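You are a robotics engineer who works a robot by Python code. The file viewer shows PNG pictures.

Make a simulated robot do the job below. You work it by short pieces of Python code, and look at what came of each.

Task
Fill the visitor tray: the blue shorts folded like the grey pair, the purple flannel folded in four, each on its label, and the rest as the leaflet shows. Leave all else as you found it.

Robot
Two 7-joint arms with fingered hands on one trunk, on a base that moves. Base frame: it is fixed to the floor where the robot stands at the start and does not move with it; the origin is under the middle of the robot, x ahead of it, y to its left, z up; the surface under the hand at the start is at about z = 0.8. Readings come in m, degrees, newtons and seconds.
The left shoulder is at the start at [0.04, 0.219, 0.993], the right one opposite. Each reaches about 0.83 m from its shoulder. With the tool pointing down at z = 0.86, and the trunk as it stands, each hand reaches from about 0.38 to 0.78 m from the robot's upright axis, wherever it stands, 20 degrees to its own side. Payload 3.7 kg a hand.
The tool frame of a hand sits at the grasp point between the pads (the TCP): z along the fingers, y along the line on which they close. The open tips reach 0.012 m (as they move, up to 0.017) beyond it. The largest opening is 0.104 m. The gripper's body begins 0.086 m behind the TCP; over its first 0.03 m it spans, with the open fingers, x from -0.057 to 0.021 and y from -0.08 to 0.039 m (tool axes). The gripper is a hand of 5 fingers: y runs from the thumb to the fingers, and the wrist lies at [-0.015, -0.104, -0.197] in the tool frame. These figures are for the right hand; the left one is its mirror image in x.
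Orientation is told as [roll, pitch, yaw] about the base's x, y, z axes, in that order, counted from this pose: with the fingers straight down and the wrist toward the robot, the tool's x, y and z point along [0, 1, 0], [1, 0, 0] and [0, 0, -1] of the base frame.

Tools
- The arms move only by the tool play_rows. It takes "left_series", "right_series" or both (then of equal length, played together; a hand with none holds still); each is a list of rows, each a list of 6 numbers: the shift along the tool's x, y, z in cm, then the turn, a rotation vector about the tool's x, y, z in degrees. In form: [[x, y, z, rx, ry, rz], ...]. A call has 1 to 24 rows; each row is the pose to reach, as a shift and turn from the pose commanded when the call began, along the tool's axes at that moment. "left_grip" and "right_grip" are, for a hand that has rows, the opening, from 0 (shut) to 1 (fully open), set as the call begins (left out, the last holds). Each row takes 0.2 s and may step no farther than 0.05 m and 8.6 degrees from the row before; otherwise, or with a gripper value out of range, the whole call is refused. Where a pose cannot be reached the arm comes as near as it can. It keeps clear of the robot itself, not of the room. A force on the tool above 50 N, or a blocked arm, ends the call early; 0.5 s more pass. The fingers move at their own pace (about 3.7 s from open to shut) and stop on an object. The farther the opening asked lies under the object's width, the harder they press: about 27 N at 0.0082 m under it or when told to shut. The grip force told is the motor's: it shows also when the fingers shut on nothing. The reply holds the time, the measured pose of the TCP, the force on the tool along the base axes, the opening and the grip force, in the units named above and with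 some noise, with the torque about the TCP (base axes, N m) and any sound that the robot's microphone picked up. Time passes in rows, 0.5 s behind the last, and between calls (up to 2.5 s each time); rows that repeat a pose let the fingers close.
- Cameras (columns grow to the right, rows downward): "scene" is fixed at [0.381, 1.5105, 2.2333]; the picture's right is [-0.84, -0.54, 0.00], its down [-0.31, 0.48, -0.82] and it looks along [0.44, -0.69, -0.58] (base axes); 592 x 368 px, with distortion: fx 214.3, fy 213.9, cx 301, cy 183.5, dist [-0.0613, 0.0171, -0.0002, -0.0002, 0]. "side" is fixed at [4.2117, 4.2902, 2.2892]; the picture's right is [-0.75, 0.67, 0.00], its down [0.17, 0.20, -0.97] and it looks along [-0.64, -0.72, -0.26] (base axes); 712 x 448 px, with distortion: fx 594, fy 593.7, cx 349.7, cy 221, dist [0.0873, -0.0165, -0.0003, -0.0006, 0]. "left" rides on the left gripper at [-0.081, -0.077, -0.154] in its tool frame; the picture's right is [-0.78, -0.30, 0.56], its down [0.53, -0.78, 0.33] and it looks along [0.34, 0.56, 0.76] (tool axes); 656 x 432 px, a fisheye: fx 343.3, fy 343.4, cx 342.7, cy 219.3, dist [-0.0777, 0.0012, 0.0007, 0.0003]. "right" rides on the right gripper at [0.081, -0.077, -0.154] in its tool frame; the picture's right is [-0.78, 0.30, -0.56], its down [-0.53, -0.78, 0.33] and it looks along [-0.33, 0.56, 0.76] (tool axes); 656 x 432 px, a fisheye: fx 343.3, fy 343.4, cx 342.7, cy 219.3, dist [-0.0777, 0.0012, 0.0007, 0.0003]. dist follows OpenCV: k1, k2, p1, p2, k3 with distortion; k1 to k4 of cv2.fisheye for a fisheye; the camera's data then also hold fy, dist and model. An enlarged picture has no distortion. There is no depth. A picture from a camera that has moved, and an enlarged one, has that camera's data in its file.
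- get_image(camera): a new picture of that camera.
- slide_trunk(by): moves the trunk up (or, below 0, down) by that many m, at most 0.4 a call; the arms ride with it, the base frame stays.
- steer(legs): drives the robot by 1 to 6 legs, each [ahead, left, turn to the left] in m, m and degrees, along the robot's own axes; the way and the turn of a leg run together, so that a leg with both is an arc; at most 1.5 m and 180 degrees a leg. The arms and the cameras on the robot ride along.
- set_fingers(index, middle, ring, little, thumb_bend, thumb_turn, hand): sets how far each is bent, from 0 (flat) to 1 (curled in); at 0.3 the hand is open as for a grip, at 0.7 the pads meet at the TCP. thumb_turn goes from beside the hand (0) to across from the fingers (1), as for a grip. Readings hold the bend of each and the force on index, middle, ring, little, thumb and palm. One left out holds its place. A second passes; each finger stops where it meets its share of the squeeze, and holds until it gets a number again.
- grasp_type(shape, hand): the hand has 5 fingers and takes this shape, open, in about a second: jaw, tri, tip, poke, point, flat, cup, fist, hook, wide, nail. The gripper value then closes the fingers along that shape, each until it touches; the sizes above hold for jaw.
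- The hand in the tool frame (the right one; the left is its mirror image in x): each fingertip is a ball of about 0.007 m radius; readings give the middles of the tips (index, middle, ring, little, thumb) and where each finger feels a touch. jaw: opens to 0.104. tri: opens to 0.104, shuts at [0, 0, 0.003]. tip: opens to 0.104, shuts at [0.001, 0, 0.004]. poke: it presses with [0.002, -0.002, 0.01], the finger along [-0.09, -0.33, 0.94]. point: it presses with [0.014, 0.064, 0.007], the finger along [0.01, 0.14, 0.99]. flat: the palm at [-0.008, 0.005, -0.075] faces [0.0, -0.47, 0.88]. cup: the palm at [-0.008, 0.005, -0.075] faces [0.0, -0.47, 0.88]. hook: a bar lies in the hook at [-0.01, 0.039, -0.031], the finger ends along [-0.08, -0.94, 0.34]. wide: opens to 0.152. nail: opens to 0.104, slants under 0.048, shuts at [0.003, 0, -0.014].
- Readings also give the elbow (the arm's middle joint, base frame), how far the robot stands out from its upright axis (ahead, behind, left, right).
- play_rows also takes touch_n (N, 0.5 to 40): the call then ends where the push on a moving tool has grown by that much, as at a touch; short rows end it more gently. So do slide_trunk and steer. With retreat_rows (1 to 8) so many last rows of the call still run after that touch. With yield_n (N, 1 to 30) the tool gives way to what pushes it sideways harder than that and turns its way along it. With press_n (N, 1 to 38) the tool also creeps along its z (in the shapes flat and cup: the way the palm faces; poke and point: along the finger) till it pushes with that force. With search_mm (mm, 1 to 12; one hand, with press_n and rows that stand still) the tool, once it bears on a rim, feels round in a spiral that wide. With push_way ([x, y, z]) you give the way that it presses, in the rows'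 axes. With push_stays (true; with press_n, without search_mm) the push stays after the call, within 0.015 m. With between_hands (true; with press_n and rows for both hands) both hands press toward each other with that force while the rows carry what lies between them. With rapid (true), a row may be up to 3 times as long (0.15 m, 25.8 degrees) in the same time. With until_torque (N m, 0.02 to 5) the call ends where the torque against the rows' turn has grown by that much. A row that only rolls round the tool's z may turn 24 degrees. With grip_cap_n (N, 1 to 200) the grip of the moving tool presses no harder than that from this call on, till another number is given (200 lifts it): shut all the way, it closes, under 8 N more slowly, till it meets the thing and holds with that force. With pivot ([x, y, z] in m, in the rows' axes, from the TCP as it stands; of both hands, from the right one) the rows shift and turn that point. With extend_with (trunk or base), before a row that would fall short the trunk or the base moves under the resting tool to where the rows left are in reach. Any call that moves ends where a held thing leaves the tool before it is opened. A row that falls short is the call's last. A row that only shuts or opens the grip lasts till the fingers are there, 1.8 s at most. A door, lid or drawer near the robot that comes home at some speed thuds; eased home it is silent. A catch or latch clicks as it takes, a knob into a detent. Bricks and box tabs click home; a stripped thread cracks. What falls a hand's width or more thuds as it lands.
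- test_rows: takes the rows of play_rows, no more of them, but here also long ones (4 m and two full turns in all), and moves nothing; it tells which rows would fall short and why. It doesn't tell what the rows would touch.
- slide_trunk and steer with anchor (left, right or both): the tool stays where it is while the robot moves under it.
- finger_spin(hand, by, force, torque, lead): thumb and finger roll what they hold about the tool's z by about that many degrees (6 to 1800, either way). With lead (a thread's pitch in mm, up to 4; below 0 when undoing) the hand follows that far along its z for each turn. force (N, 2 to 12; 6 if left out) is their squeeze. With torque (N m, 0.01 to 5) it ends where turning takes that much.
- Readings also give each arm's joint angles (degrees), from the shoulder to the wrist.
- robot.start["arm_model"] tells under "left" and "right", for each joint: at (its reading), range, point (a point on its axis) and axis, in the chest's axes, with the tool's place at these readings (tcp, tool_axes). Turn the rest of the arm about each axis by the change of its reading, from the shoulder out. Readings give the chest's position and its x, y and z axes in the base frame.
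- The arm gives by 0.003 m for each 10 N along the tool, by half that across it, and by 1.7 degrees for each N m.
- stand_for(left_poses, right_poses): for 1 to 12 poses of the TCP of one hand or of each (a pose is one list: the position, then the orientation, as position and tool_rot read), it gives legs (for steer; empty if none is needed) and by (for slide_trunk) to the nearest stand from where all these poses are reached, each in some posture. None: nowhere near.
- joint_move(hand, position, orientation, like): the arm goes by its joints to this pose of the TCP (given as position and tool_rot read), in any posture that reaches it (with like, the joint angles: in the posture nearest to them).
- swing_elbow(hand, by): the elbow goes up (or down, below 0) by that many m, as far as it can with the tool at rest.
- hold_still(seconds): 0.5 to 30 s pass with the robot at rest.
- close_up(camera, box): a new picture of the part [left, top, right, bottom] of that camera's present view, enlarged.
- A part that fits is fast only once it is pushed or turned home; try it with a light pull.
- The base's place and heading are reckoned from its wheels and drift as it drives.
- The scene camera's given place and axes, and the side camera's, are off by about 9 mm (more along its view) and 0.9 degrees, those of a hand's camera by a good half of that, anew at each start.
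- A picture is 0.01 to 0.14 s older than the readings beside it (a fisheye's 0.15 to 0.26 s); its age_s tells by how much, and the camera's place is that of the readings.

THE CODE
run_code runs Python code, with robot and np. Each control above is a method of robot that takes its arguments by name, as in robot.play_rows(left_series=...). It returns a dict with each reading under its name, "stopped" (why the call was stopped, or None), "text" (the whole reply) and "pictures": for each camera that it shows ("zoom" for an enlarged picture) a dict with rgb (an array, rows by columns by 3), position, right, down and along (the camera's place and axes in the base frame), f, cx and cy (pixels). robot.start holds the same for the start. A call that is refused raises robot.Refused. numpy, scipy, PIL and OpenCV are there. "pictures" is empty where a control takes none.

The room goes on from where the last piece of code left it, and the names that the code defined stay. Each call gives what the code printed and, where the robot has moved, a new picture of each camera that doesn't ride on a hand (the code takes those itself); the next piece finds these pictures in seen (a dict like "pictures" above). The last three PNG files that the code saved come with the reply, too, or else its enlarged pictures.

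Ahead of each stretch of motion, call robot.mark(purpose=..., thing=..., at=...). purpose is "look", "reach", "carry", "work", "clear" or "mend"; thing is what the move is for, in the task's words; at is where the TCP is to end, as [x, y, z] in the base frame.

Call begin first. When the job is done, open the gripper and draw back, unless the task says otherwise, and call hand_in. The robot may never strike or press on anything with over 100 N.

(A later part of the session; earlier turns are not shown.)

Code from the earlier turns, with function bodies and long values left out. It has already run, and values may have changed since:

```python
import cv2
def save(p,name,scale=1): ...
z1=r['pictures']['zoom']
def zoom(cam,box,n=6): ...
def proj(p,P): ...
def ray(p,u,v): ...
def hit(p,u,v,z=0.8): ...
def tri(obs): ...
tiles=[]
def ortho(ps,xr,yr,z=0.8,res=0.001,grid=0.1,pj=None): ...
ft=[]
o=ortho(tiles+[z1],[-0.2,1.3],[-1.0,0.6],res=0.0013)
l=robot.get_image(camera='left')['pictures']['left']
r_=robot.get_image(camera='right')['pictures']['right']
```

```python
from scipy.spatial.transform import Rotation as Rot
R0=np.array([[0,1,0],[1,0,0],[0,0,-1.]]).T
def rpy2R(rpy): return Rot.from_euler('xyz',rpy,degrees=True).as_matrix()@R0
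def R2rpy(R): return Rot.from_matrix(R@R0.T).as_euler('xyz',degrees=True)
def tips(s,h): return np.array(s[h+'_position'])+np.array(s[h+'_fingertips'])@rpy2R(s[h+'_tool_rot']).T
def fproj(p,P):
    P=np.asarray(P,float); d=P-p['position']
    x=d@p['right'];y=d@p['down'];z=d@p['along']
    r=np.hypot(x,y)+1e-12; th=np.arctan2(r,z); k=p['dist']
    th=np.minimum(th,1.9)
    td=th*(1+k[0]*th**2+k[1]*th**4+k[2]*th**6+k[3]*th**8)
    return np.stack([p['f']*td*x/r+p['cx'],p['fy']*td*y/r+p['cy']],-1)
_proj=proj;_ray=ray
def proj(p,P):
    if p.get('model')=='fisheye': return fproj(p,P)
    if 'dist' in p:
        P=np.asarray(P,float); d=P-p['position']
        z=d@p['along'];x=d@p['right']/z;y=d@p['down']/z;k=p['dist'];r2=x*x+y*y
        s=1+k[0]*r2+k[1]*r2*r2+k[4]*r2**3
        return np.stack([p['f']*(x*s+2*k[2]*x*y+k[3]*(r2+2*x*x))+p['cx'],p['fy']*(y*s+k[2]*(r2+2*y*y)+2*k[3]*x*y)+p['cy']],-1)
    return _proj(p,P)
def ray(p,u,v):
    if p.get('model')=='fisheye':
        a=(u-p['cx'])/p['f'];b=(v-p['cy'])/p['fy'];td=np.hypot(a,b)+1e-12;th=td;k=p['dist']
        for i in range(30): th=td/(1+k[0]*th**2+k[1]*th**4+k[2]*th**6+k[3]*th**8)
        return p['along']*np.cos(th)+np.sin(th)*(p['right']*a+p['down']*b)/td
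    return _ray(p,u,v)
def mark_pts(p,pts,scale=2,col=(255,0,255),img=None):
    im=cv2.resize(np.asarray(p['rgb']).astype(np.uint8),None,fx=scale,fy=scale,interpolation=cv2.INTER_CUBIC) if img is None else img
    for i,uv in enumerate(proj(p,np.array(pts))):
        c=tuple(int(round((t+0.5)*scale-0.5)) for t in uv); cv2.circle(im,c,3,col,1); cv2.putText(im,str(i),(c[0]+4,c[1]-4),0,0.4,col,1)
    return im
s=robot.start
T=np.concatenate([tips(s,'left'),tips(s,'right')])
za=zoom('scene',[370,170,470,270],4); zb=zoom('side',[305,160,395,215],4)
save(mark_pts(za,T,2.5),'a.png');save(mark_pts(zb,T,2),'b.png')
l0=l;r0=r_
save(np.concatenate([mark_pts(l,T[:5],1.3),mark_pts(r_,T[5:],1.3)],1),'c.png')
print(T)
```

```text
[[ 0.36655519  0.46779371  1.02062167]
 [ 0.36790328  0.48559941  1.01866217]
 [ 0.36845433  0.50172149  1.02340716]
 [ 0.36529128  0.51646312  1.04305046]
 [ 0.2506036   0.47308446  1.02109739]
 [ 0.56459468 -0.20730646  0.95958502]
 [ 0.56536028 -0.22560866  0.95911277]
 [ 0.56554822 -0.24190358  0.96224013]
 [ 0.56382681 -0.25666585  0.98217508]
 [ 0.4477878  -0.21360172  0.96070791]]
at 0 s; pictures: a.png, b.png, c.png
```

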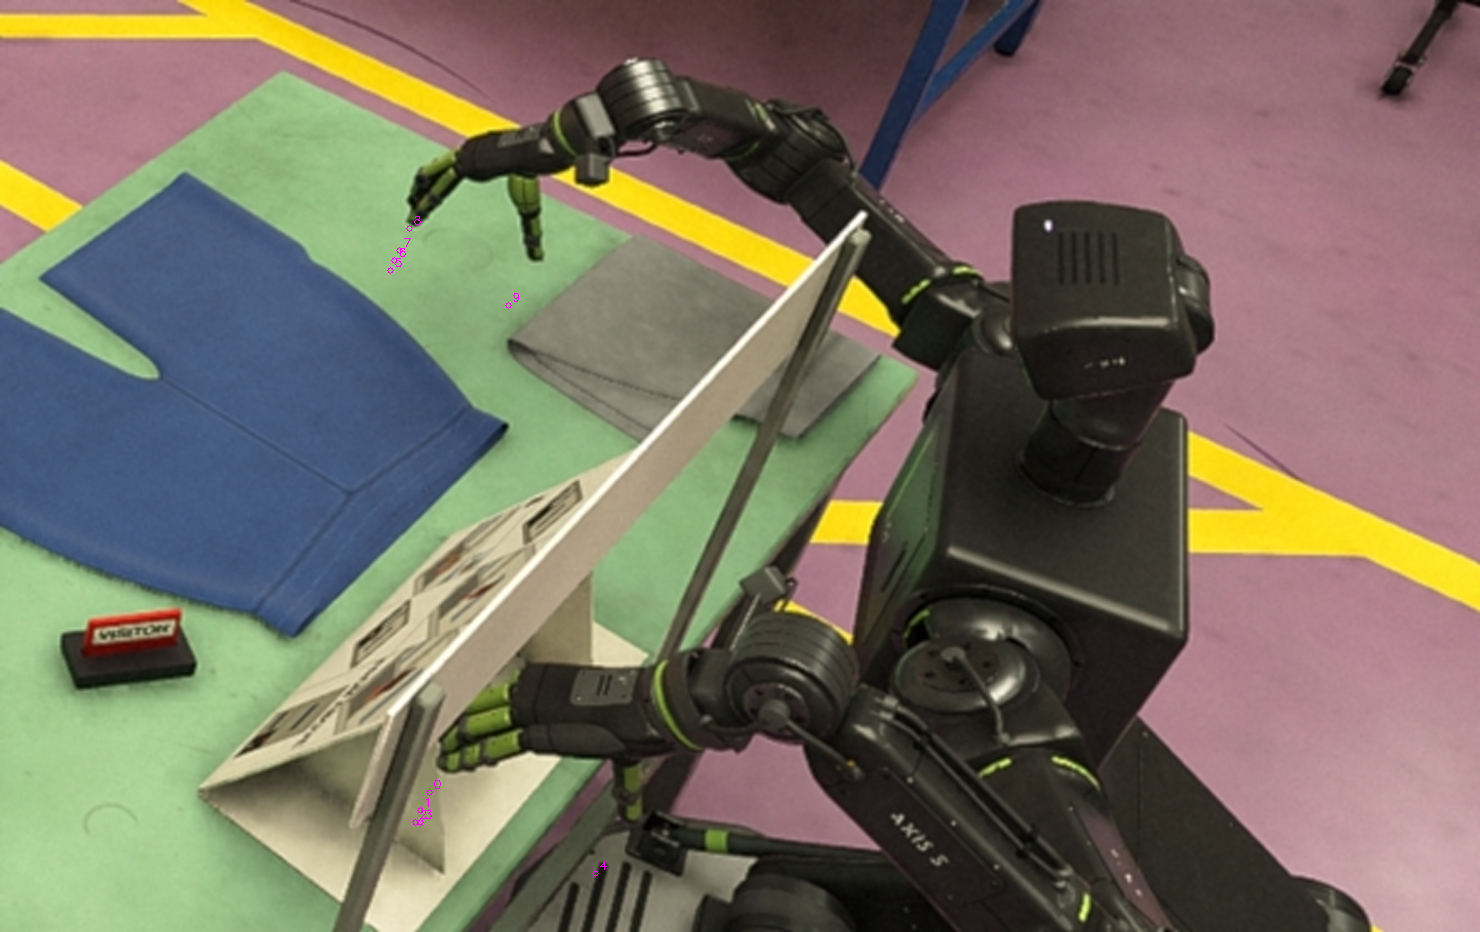

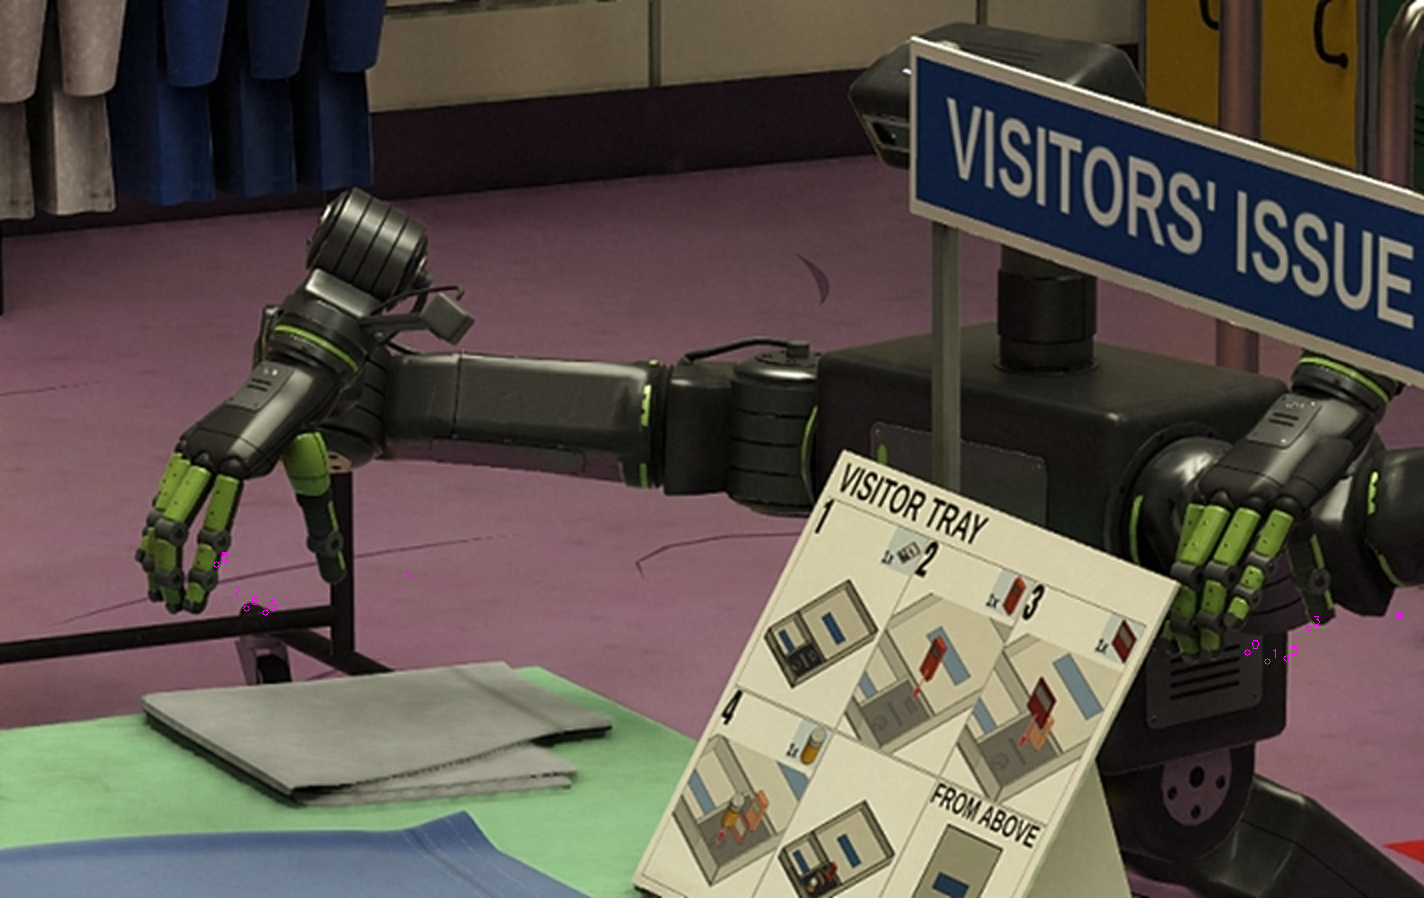

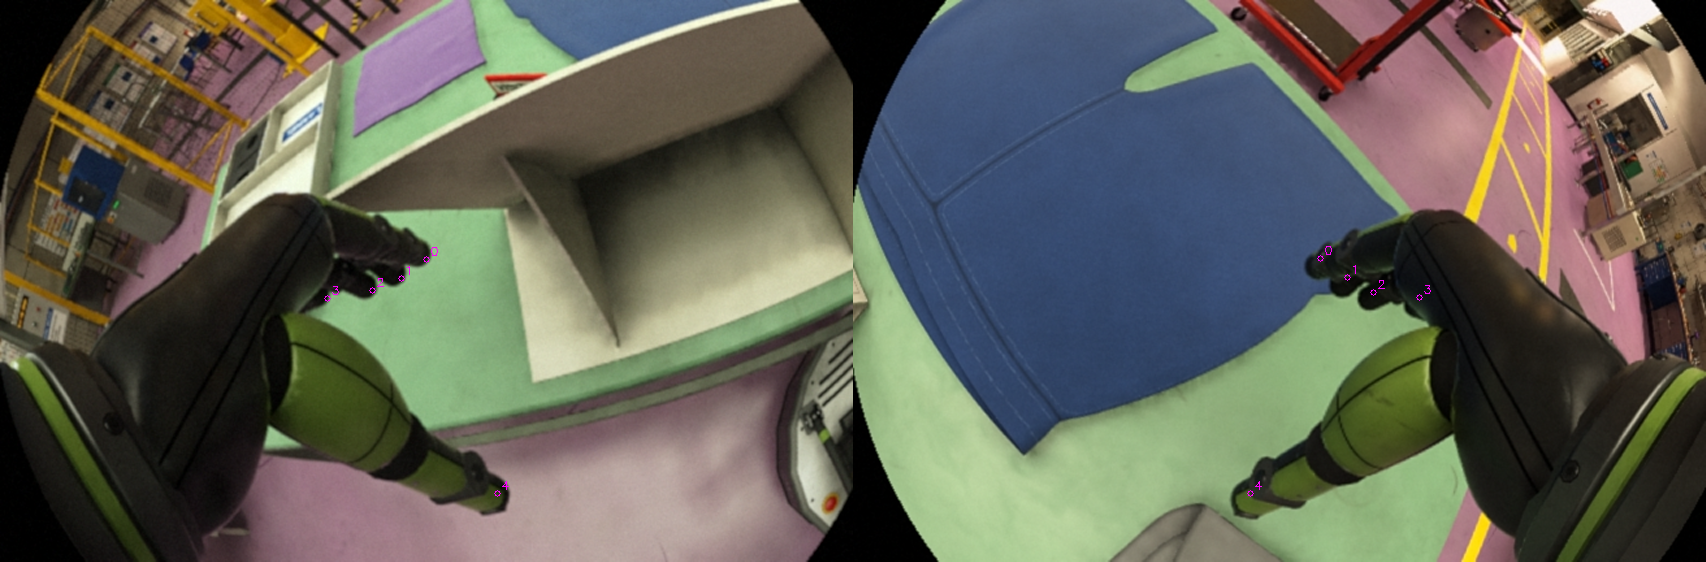

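```python
zc=zoom('scene',[228,215,368,335],4); zd=zoom('side',[268,195,372,255],4); ze=zoom('side',[320,210,440,275],4)
save(zc,'a.png',2.5);save(zd,'b.png',2);save(ze,'c.png',2)
```

```text
at 0 s; pictures: a.png, b.png, c.png
```

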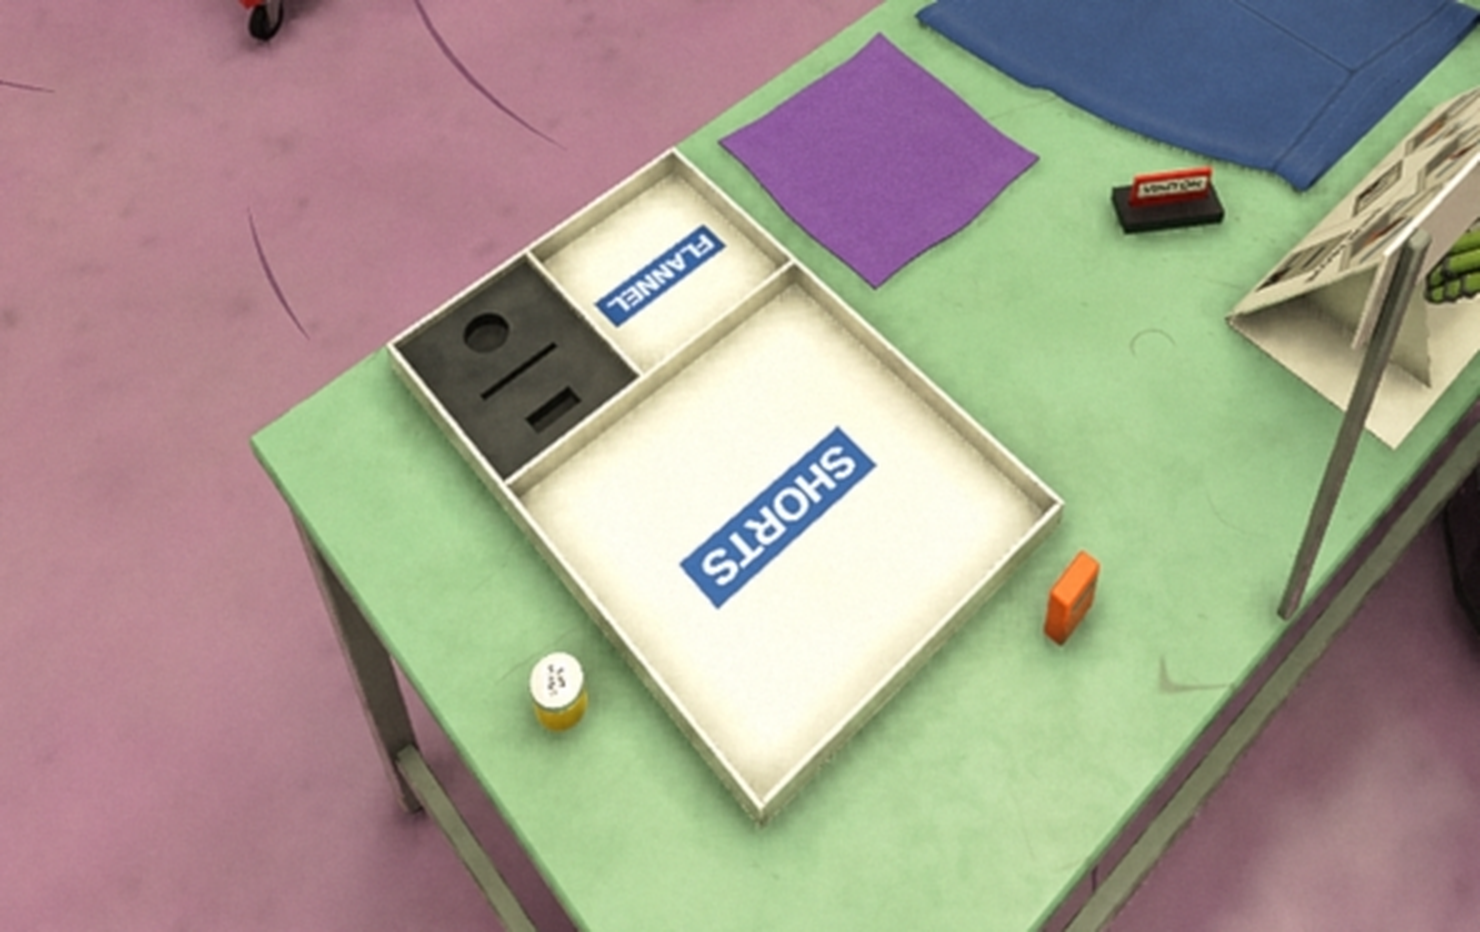

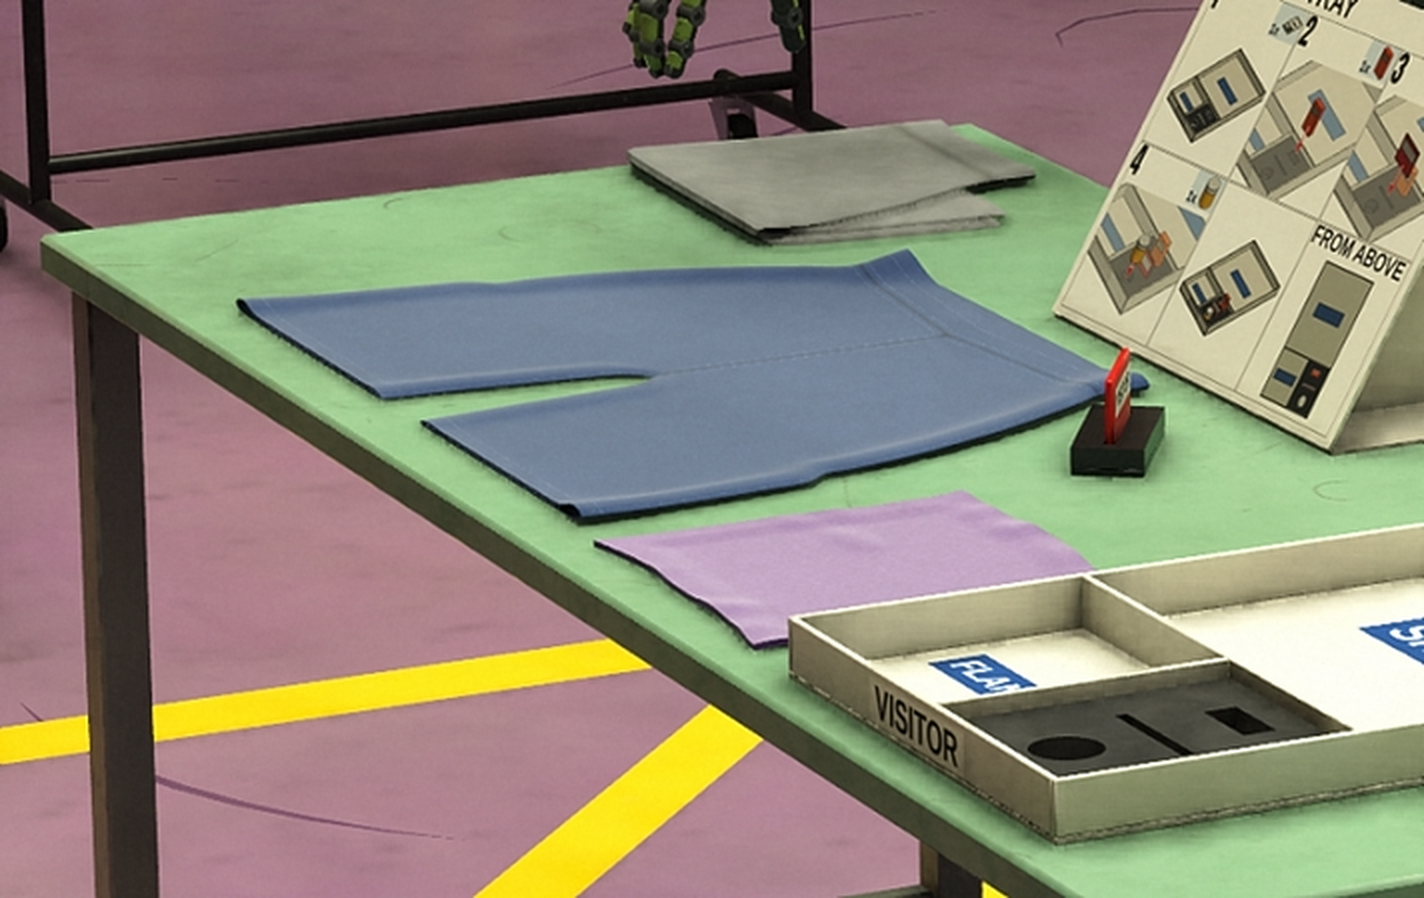

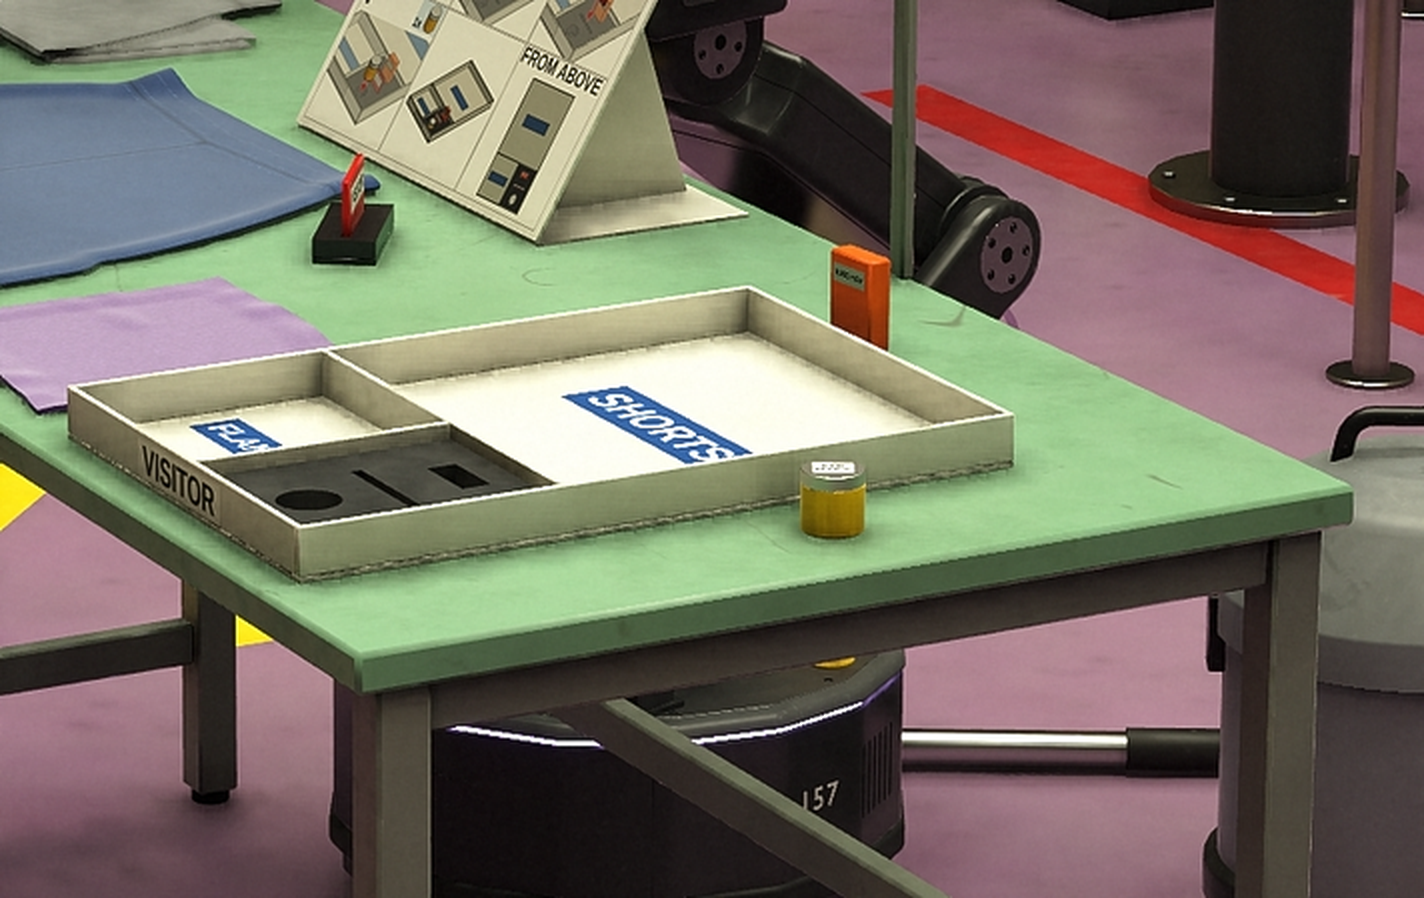

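```python
from scipy.optimize import least_squares
def px(u,v,s): return ((u+0.5)/s-0.5,(v+0.5)/s-0.5)
O=[]
def add(cam,p,s,d):
    for k,(u,v) in d.items(): O.append((cam,p,k,px(u,v,s),s))
add('scene',za,2.5,dict(rt=(535,253),ri=(415,217),lt=(631,813),C=(283,71),D=(917,376),hRo=(185,172),hRi=(41,277),wR=(508,427),wL=(293,636),fly=(350,492),cr=(160,377),sgT=(863,213),st=(199,793)))
add('side',zb,2,dict(rt=(333,573),ri=(196,603),lt=(1322,612),D=(542,668),wR=(465,812),sgT=(912,37)))
add('scene',zc,2.5,dict(A=(250,440),t1=(389,346),t2=(674,149),t3=(1063,503),t4=(762,808),f1=(719,143),f2=(879,33),f3=(1039,158),f4=(875,288),st=(1227,320),stb=(1395,448),lab=(839,427),fly=(1353,72),jar=(557,680)))
add('side',zd,2,dict(C=(41,238),D=(972,124),hRo=(240,300),hRi=(382,395),wR=(906,249),fly=(946,335),cr=(648,377),f2=(595,541),f1=(755,643),f3=(962,491),t1=(1057,781),t2=(789,618),st=(1331,453)))
add('side',ze,2,dict(A=(360,658),t1=(299,527),t2=(68,387),t3=(749,287),t4=(1013,414),st=(537,245),stb=(749,215),lab=(563,396),jar=(833,467)))
add('left',l0,1.3,dict(f4=(354,137),f3=(486,63),stb=(533,382),t2=(335,59),lt=(497,497),li=(420,254)))
add('right',r0,1.3,{k:(u-853,v) for k,(u,v) in dict(wR=(1025,455),fly=(940,207),cr=(1125,88),hRi=(1253,62),rt=(1244,500),ri=(1317,264)).items()})
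def corr(p,c):
    q=dict(p); M=np.stack([p['right'],p['down'],p['along']],1)
    M2=M@Rot.from_rotvec(c[3:]).as_matrix()
    q['position']=p['position']+M@c[:3]; q['right'],q['down'],q['along']=M2.T
    return q
names=sorted(set(o[2] for o in O)); cams=['scene','side','left','right']
known=dict(rt=T[9],ri=T[5],lt=T[4],li=T[0])
X0={}
for n in names:
    ob=[(o[1],*o[3]) for o in O if o[2]==n]
    X0[n]=known[n] if n in known else tri(ob)[0]
flat=['A','C','D','f1','f2','f3','f4']
def res(x):
    C={c:x[6*i:6*i+6] for i,c in enumerate(cams)}; X={n:x[24+3*i:27+3*i] for i,n in enumerate(names)}
    r=[]
    for cam,p,k,uv,s_ in O:
        r+=list((proj(corr(p,C[cam]),X[k])-uv)*s_/2.5)
    for c in cams:
        f=1 if c in('scene','side') else 0.55
        r+=list(C[c][:3]/(0.007*f))+list(C[c][3:]/(np.radians(0.7)*f))
    for n in known: r+=list((X[n]-known[n])/0.003)
    for n in flat[1:]: r.append((X[n][2]-X['A'][2]-(0.003 if n[0]=='f' else 0))/0.002)
    for n in ['t2','t3','t4']: r.append((X[n][2]-X['t1'][2])/0.001)
    return np.array(r)
sol=least_squares(res,np.concatenate([np.zeros(24)]+[X0[n] for n in names]),loss='soft_l1')
CC={c:sol.x[6*i:6*i+6] for i,c in enumerate(cams)}; XX={n:sol.x[24+3*i:27+3*i] for i,n in enumerate(names)}
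np.set_printoptions(precision=4,suppress=True,linewidth=160)
for c in cams: print(c,CC[c][:3],np.degrees(CC[c][3:]))
for n in names: print(n,XX[n])
print(np.round(sol.fun[:2*len(O)]*2.5,1))
save(ortho([corr(t,CC['scene']) for t in ft],[-1.5,3.0],[-3,2.],z=0.0,res=0.0035,grid=0.25),'a.png')
```

```text
scene [-0.0071  0.0039 -0.0096] [-0.9662 -0.5472  0.9988]
side [-0.     -0.0004  0.0009] [-0.0708  0.406   0.3055]
left [0.0019 0.0005 0.0012] [-0.0353  0.577   0.1581]
right [ 0.0019 -0.0037 -0.0039] [ 0.3275 -0.0839  0.1784]
A [1.2956 1.0814 0.7972]
C [ 0.8185 -0.6535  0.7953]
D [ 0.0712 -0.4415  0.7969]
cr [ 0.748  -0.0169  0.7985]
f1 [1.1107 0.5347 0.8016]
f2 [1.0396 0.2864 0.801 ]
f3 [0.7894 0.3638 0.8023]
f4 [0.8623 0.6116 0.8007]
fly [0.5277 0.0451 0.8011]
hRi [ 0.9184 -0.1014  0.7999]
hRo [ 0.8467 -0.3642  0.806 ]
jar [0.8845 1.1089 0.8431]
lab [0.8129 0.7689 0.8034]
li [0.3675 0.4662 1.0208]
lt [0.2483 0.4713 1.0191]
ri [ 0.5659 -0.2066  0.9606]
rt [ 0.447  -0.2129  0.96  ]
sgT [0.2331 0.0975 1.3181]
st [0.5371 0.4538 0.7997]
stb [0.355  0.5059 0.8008]
t1 [1.2281 0.9478 0.8367]
t2 [1.1316 0.593  0.8365]
t3 [0.5937 0.7418 0.8367]
t4 [0.69   1.096  0.8369]
wL [0.4012 1.3435 2.0337]
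wR [ 0.4159 -0.1241  0.8131]
[ 0.3  1.7 -0.5  2.3 -0.3  0.7 -1.  -0.6 -0.3 -3.   0.   0.5  1.3  0.4  2.8 -4.4  0.  -0.   0.5  0.9 -0.5 -0.1 -0.  -0.7  0.2  0.4  0.5 -0.3 -0.6 -1.1  0.4
 -1.1 -0.6 -0.1 -1.5  0.5  0.3  0.4 -1.1 -0.3  0.1 -0.6 -0.1 -0.8 -0.1 -0.4  0.3  0.3  0.6 -0.9  0.5 -0.3 -0.4  0.1 -0.3  0.7 -0.1  0.9 -1.3  0.9  0.   0.9
 -0.2 -1.1 -0.  -0.1  0.5 -1.9  2.6  0.8 -0.2 -0.2 -0.3  0.6  1.1  1.  -2.1  0.3  1.   0.1  0.   1.   0.3  1.7  0.1  1.2 -0.5 -0.5  0.  -0.5 -0.8 -0.1  0.2
 -3.2  1.   1.2  0.3  0.1  0.3  0.  -0.3  0.6  0.  -0.5 -0.5 -1.1 -0.6 -0.4  0.   0.   1.2 -0.3  1.7  0.2  0.8  0.8 -0.9 -0.3 -0.3 -0.7 -0.3  0.5 -1.2 -0.7
 -4.3 -0.   1.3  0.2  0.5 -1.8  1.1 -0.6 -0.2  0.8]
at 0 s; pictures: a.png
```

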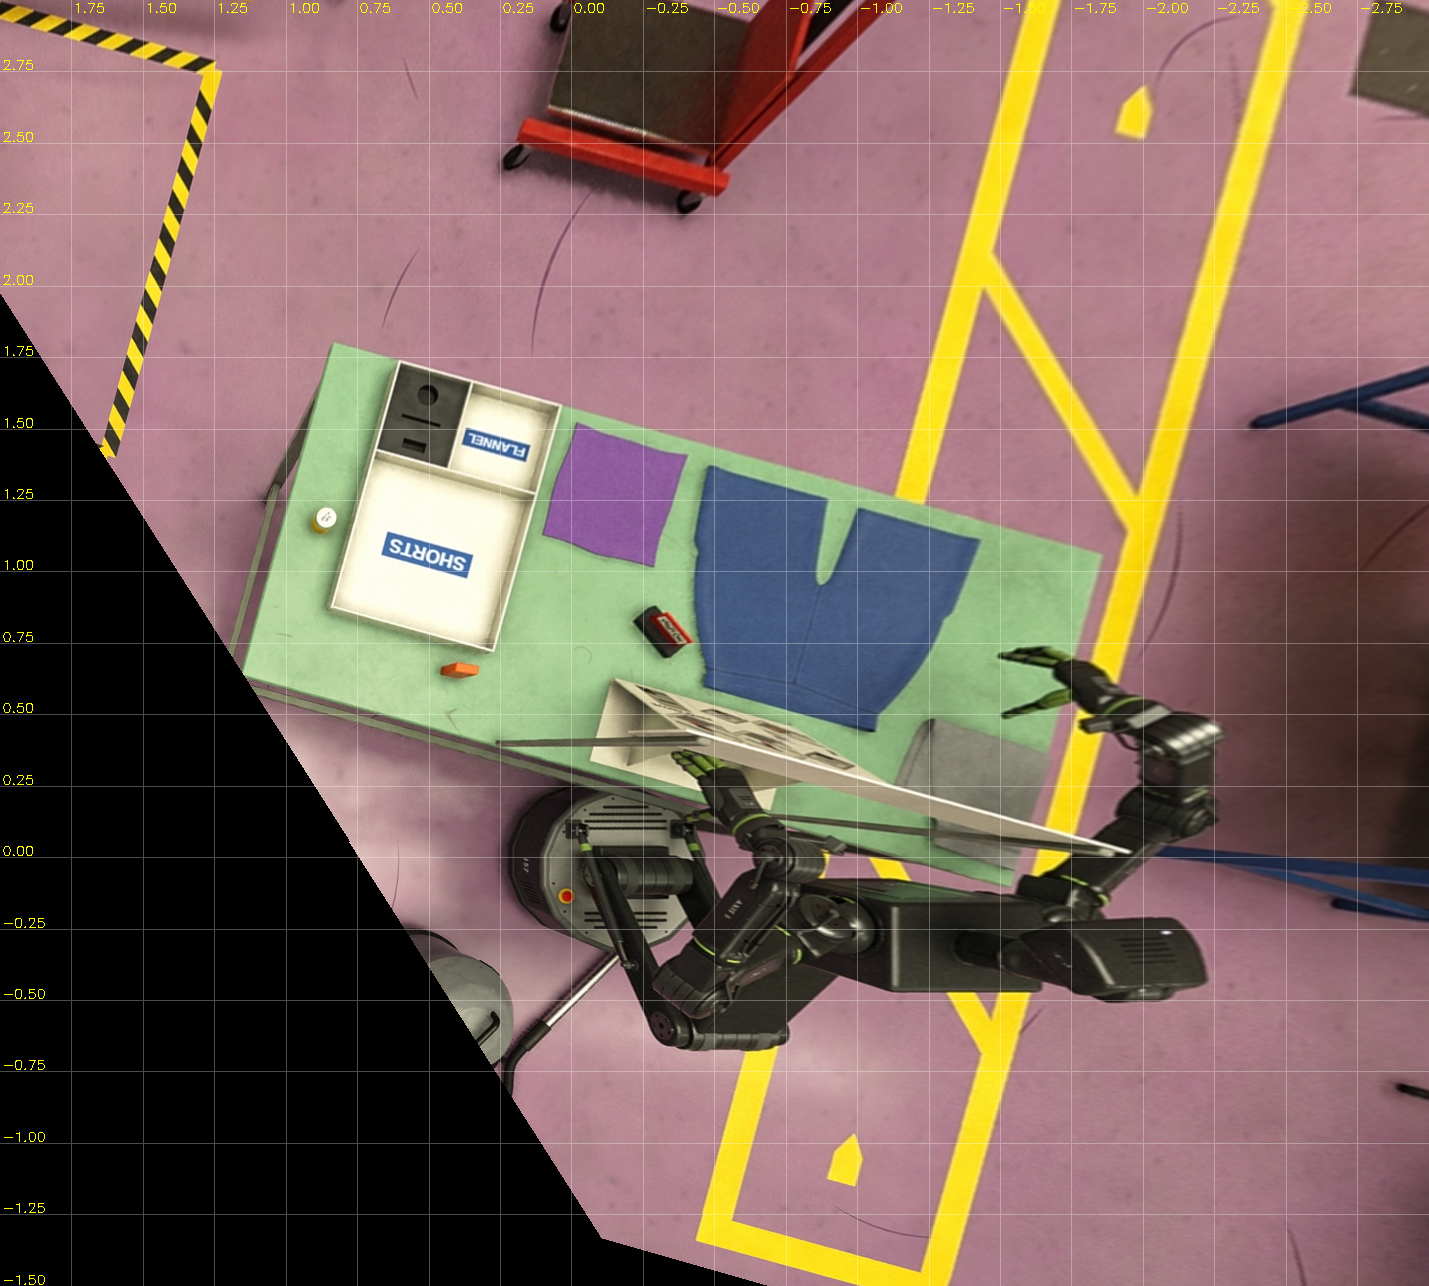

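```python
def czoom(cam,box,n=4): return corr(zoom(cam,box,n),CC[cam])
zf=czoom('side',[335,225,475,365]); zg=czoom('scene',[340,240,560,368]); 
save(zf,'a.png',2);save(zg,'b.png',2.5)
zh=czoom('side',[255,120,560,370]);save(zh,'c.png',2)
```

```text
at 0 s; pictures: a.png, b.png, c.png
```

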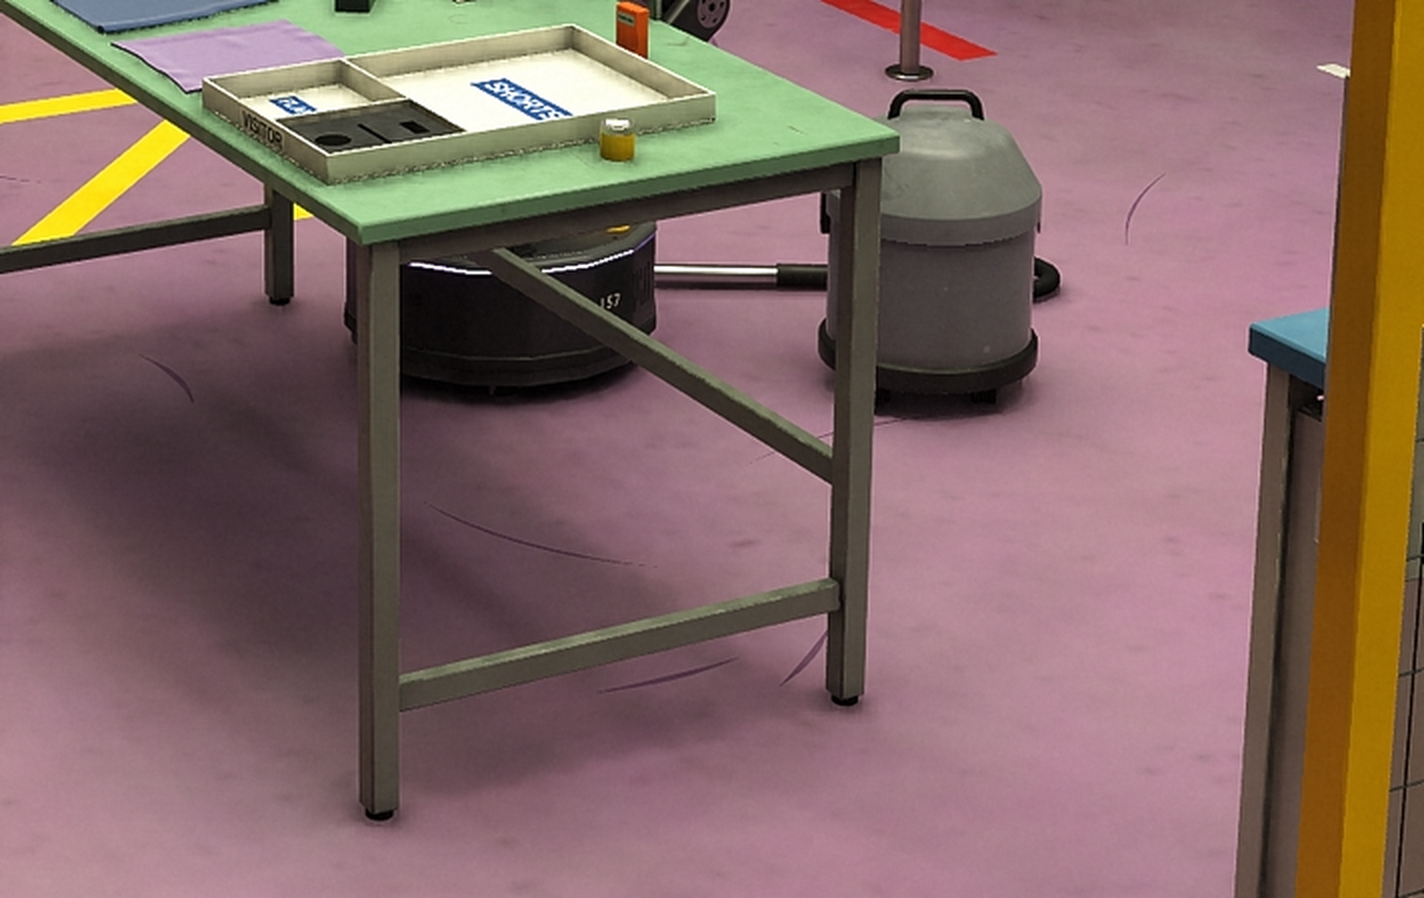

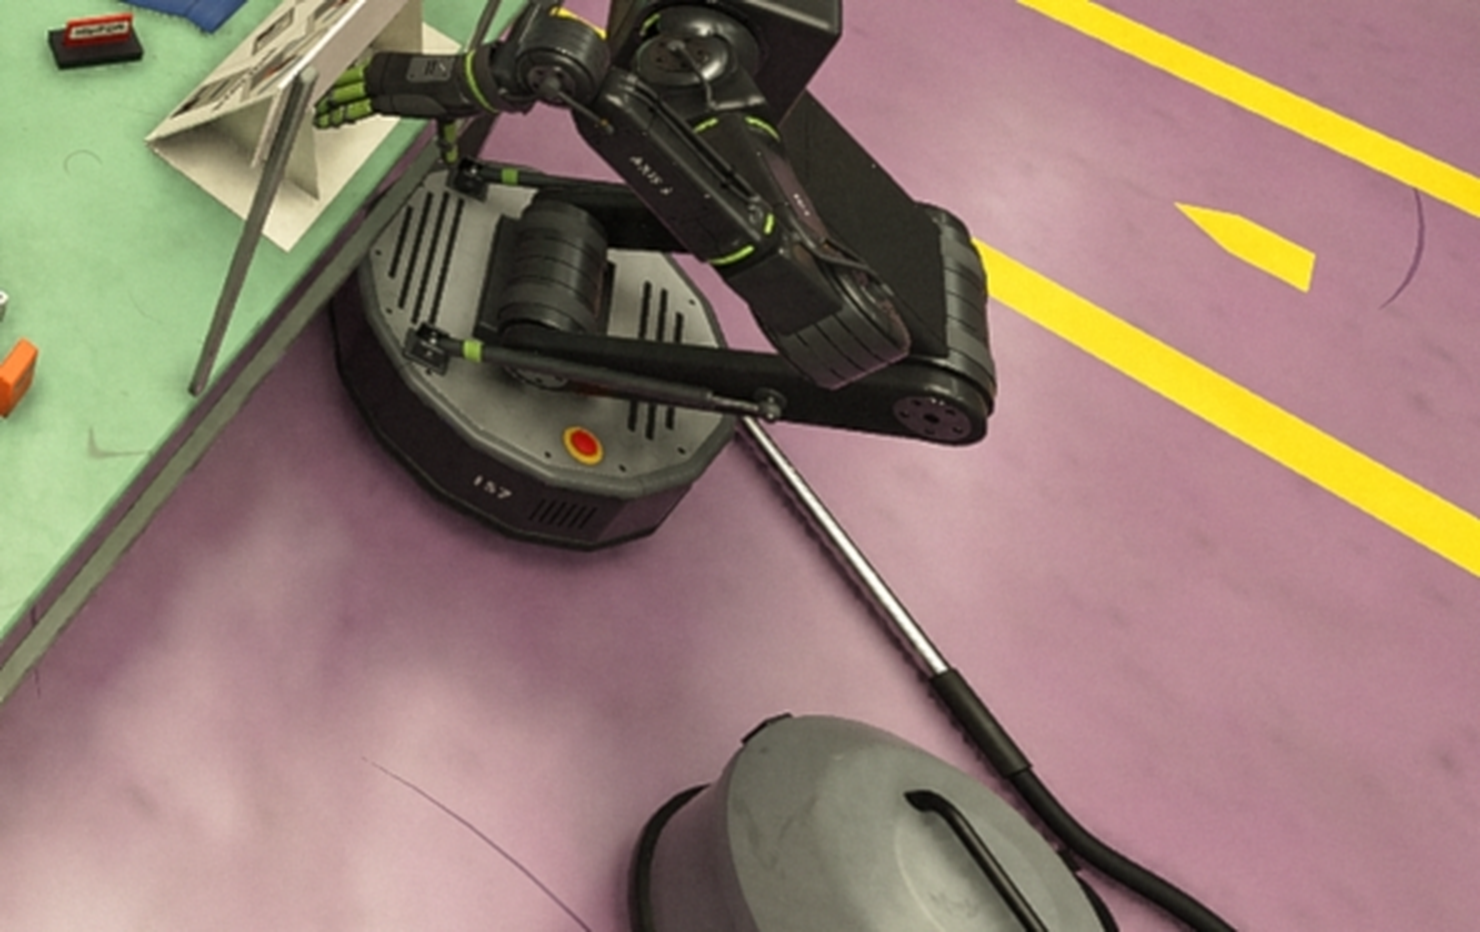

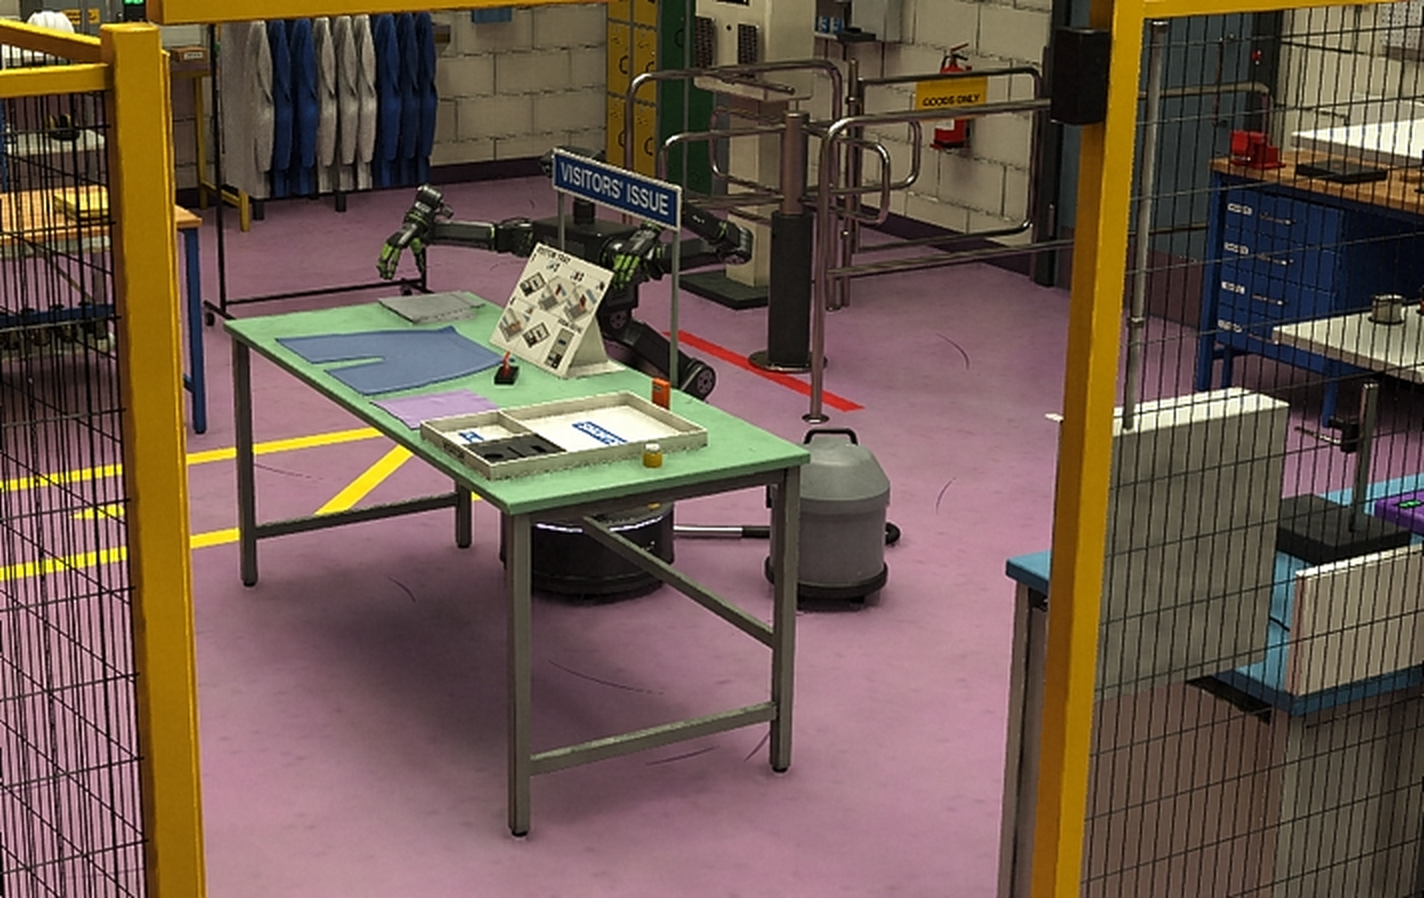

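```python
def T2(*obs): 
    X,e=tri([(p,*px(u,v,s)) for p,u,v,s in obs]); return X,np.round(e,4)
print('wand collar',T2((zf,778,274,2),(zg,943,674,2.5)))
print('handle end',T2((zf,893,116,2),(zg,912,799,2.5)))
zec=corr(ze,CC['side'])
print('knee',T2((zec,1007,256,2),(zg,932,417,2.5)))
print('post foot',T2((zec,905,277,2),(zg,195,391,2.5)))
for n,(u,v) in dict(legB=(845,700),legA=(378,815),legD=(279,300),canfront=(928,398)).items(): print(n,hit(zf,*px(u,v,2),z=0.0))
for n,(u,v) in dict(canL=(819,340),canR=(1038,345),baseL=(345,312),baseR=(655,315)).items(): print(n,hit(zf,*px(u,v,2),z=0.07))
print('wand',hit(zg,*px(748,418,2.5),z=0.02),hit(zg,*px(943,674,2.5),z=0.02),hit(zf,*px(657,272,2),z=0.02))
for u,v in [(630,880),(650,820),(700,787)]: print('ring',hit(zg,*px(u,v,2.5),z=0.08))
for u,v in [(333,320),(345,385),(440,500),(520,540),(590,549),(650,535)]: print('base',hit(zg,*px(u,v,2.5),z=0.04))
zhc=zh
for n,(u,v) in dict(legC=(248,584),pole=(813,417),turn=(790,362),wood=(200,432),rack=(210,325)).items(): print(n,hit(zh,*px(u,v,2),z=0.0))
print('bluebench',hit(zh,*px(1006,560,2),z=0.8))
```

```text
wand collar (array([-0.5773,  0.1023,  0.0211]), array([0.0007, 0.0007]))
handle end (array([-0.3573,  0.529 ,  0.4549]), array([0.0004, 0.0004]))
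knee (array([-0.3478,  0.1421,  0.5566]), array([0.0008, 0.0008]))
post foot (array([0.3927, 0.7109, 0.7996]), array([0.0006, 0.0006]))
legB [0.577  1.2513 0.    ]
legA [1.2567 1.0665 0.    ]
legD [ 0.1118 -0.4337  0.    ]
canfront [-0.3558  0.6237  0.    ]
canL [-0.2848  0.4511  0.07  ]
canR [-0.5282  0.7074  0.07  ]
baseL [ 0.1945 -0.171   0.07  ]
baseR [-0.1736  0.1892  0.07  ]
wand [-0.341  -0.1477  0.02  ] [-0.5775  0.1009  0.02  ] [-0.4321 -0.0496  0.02  ]
ring [-0.2266  0.5928  0.08  ]
ring [-0.2415  0.5161  0.08  ]
ring [-0.291   0.4461  0.08  ]
base [0.2442 0.0473 0.04  ]
base [0.2018 0.1454 0.04  ]
base [0.0423 0.2437 0.04  ]
base [-0.0656  0.2389  0.04  ]
base [-0.1521  0.1981  0.04  ]
base [-0.2228  0.1318  0.04  ]
legC [ 0.7939 -0.6185  0.    ]
pole [-1.7531 -0.5945  0.    ]
turn [-2.2866 -1.1612  0.    ]
wood [ 0.0262 -1.9883  0.    ]
rack [-0.9111 -3.2812  0.    ]
bluebench [0.8122 2.0058 0.8   ]
at 0 s; pictures: none, as the robot has not moved
```

```python
zi=czoom('side',[420,200,712,448]);save(zi,'a.png',2)
zj=czoom('left',[0,30,200,290]);save(zj,'b.png',2)
print({k:v for k,v in zj.items() if k!='rgb'})
```

```text
{'position': array([0.2325, 0.3928, 1.1758]), 'right': array([-0.297 , -0.7824, -0.5474]), 'down': array([-0.7806,  0.5291, -0.3326]), 'along': array([ 0.5499,  0.3285, -0.768 ]), 'f': 152.9, 'cx': 327.8, 'cy': 327.8, 'age_s': 0.206}
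at 0 s; pictures: a.png, b.png
```

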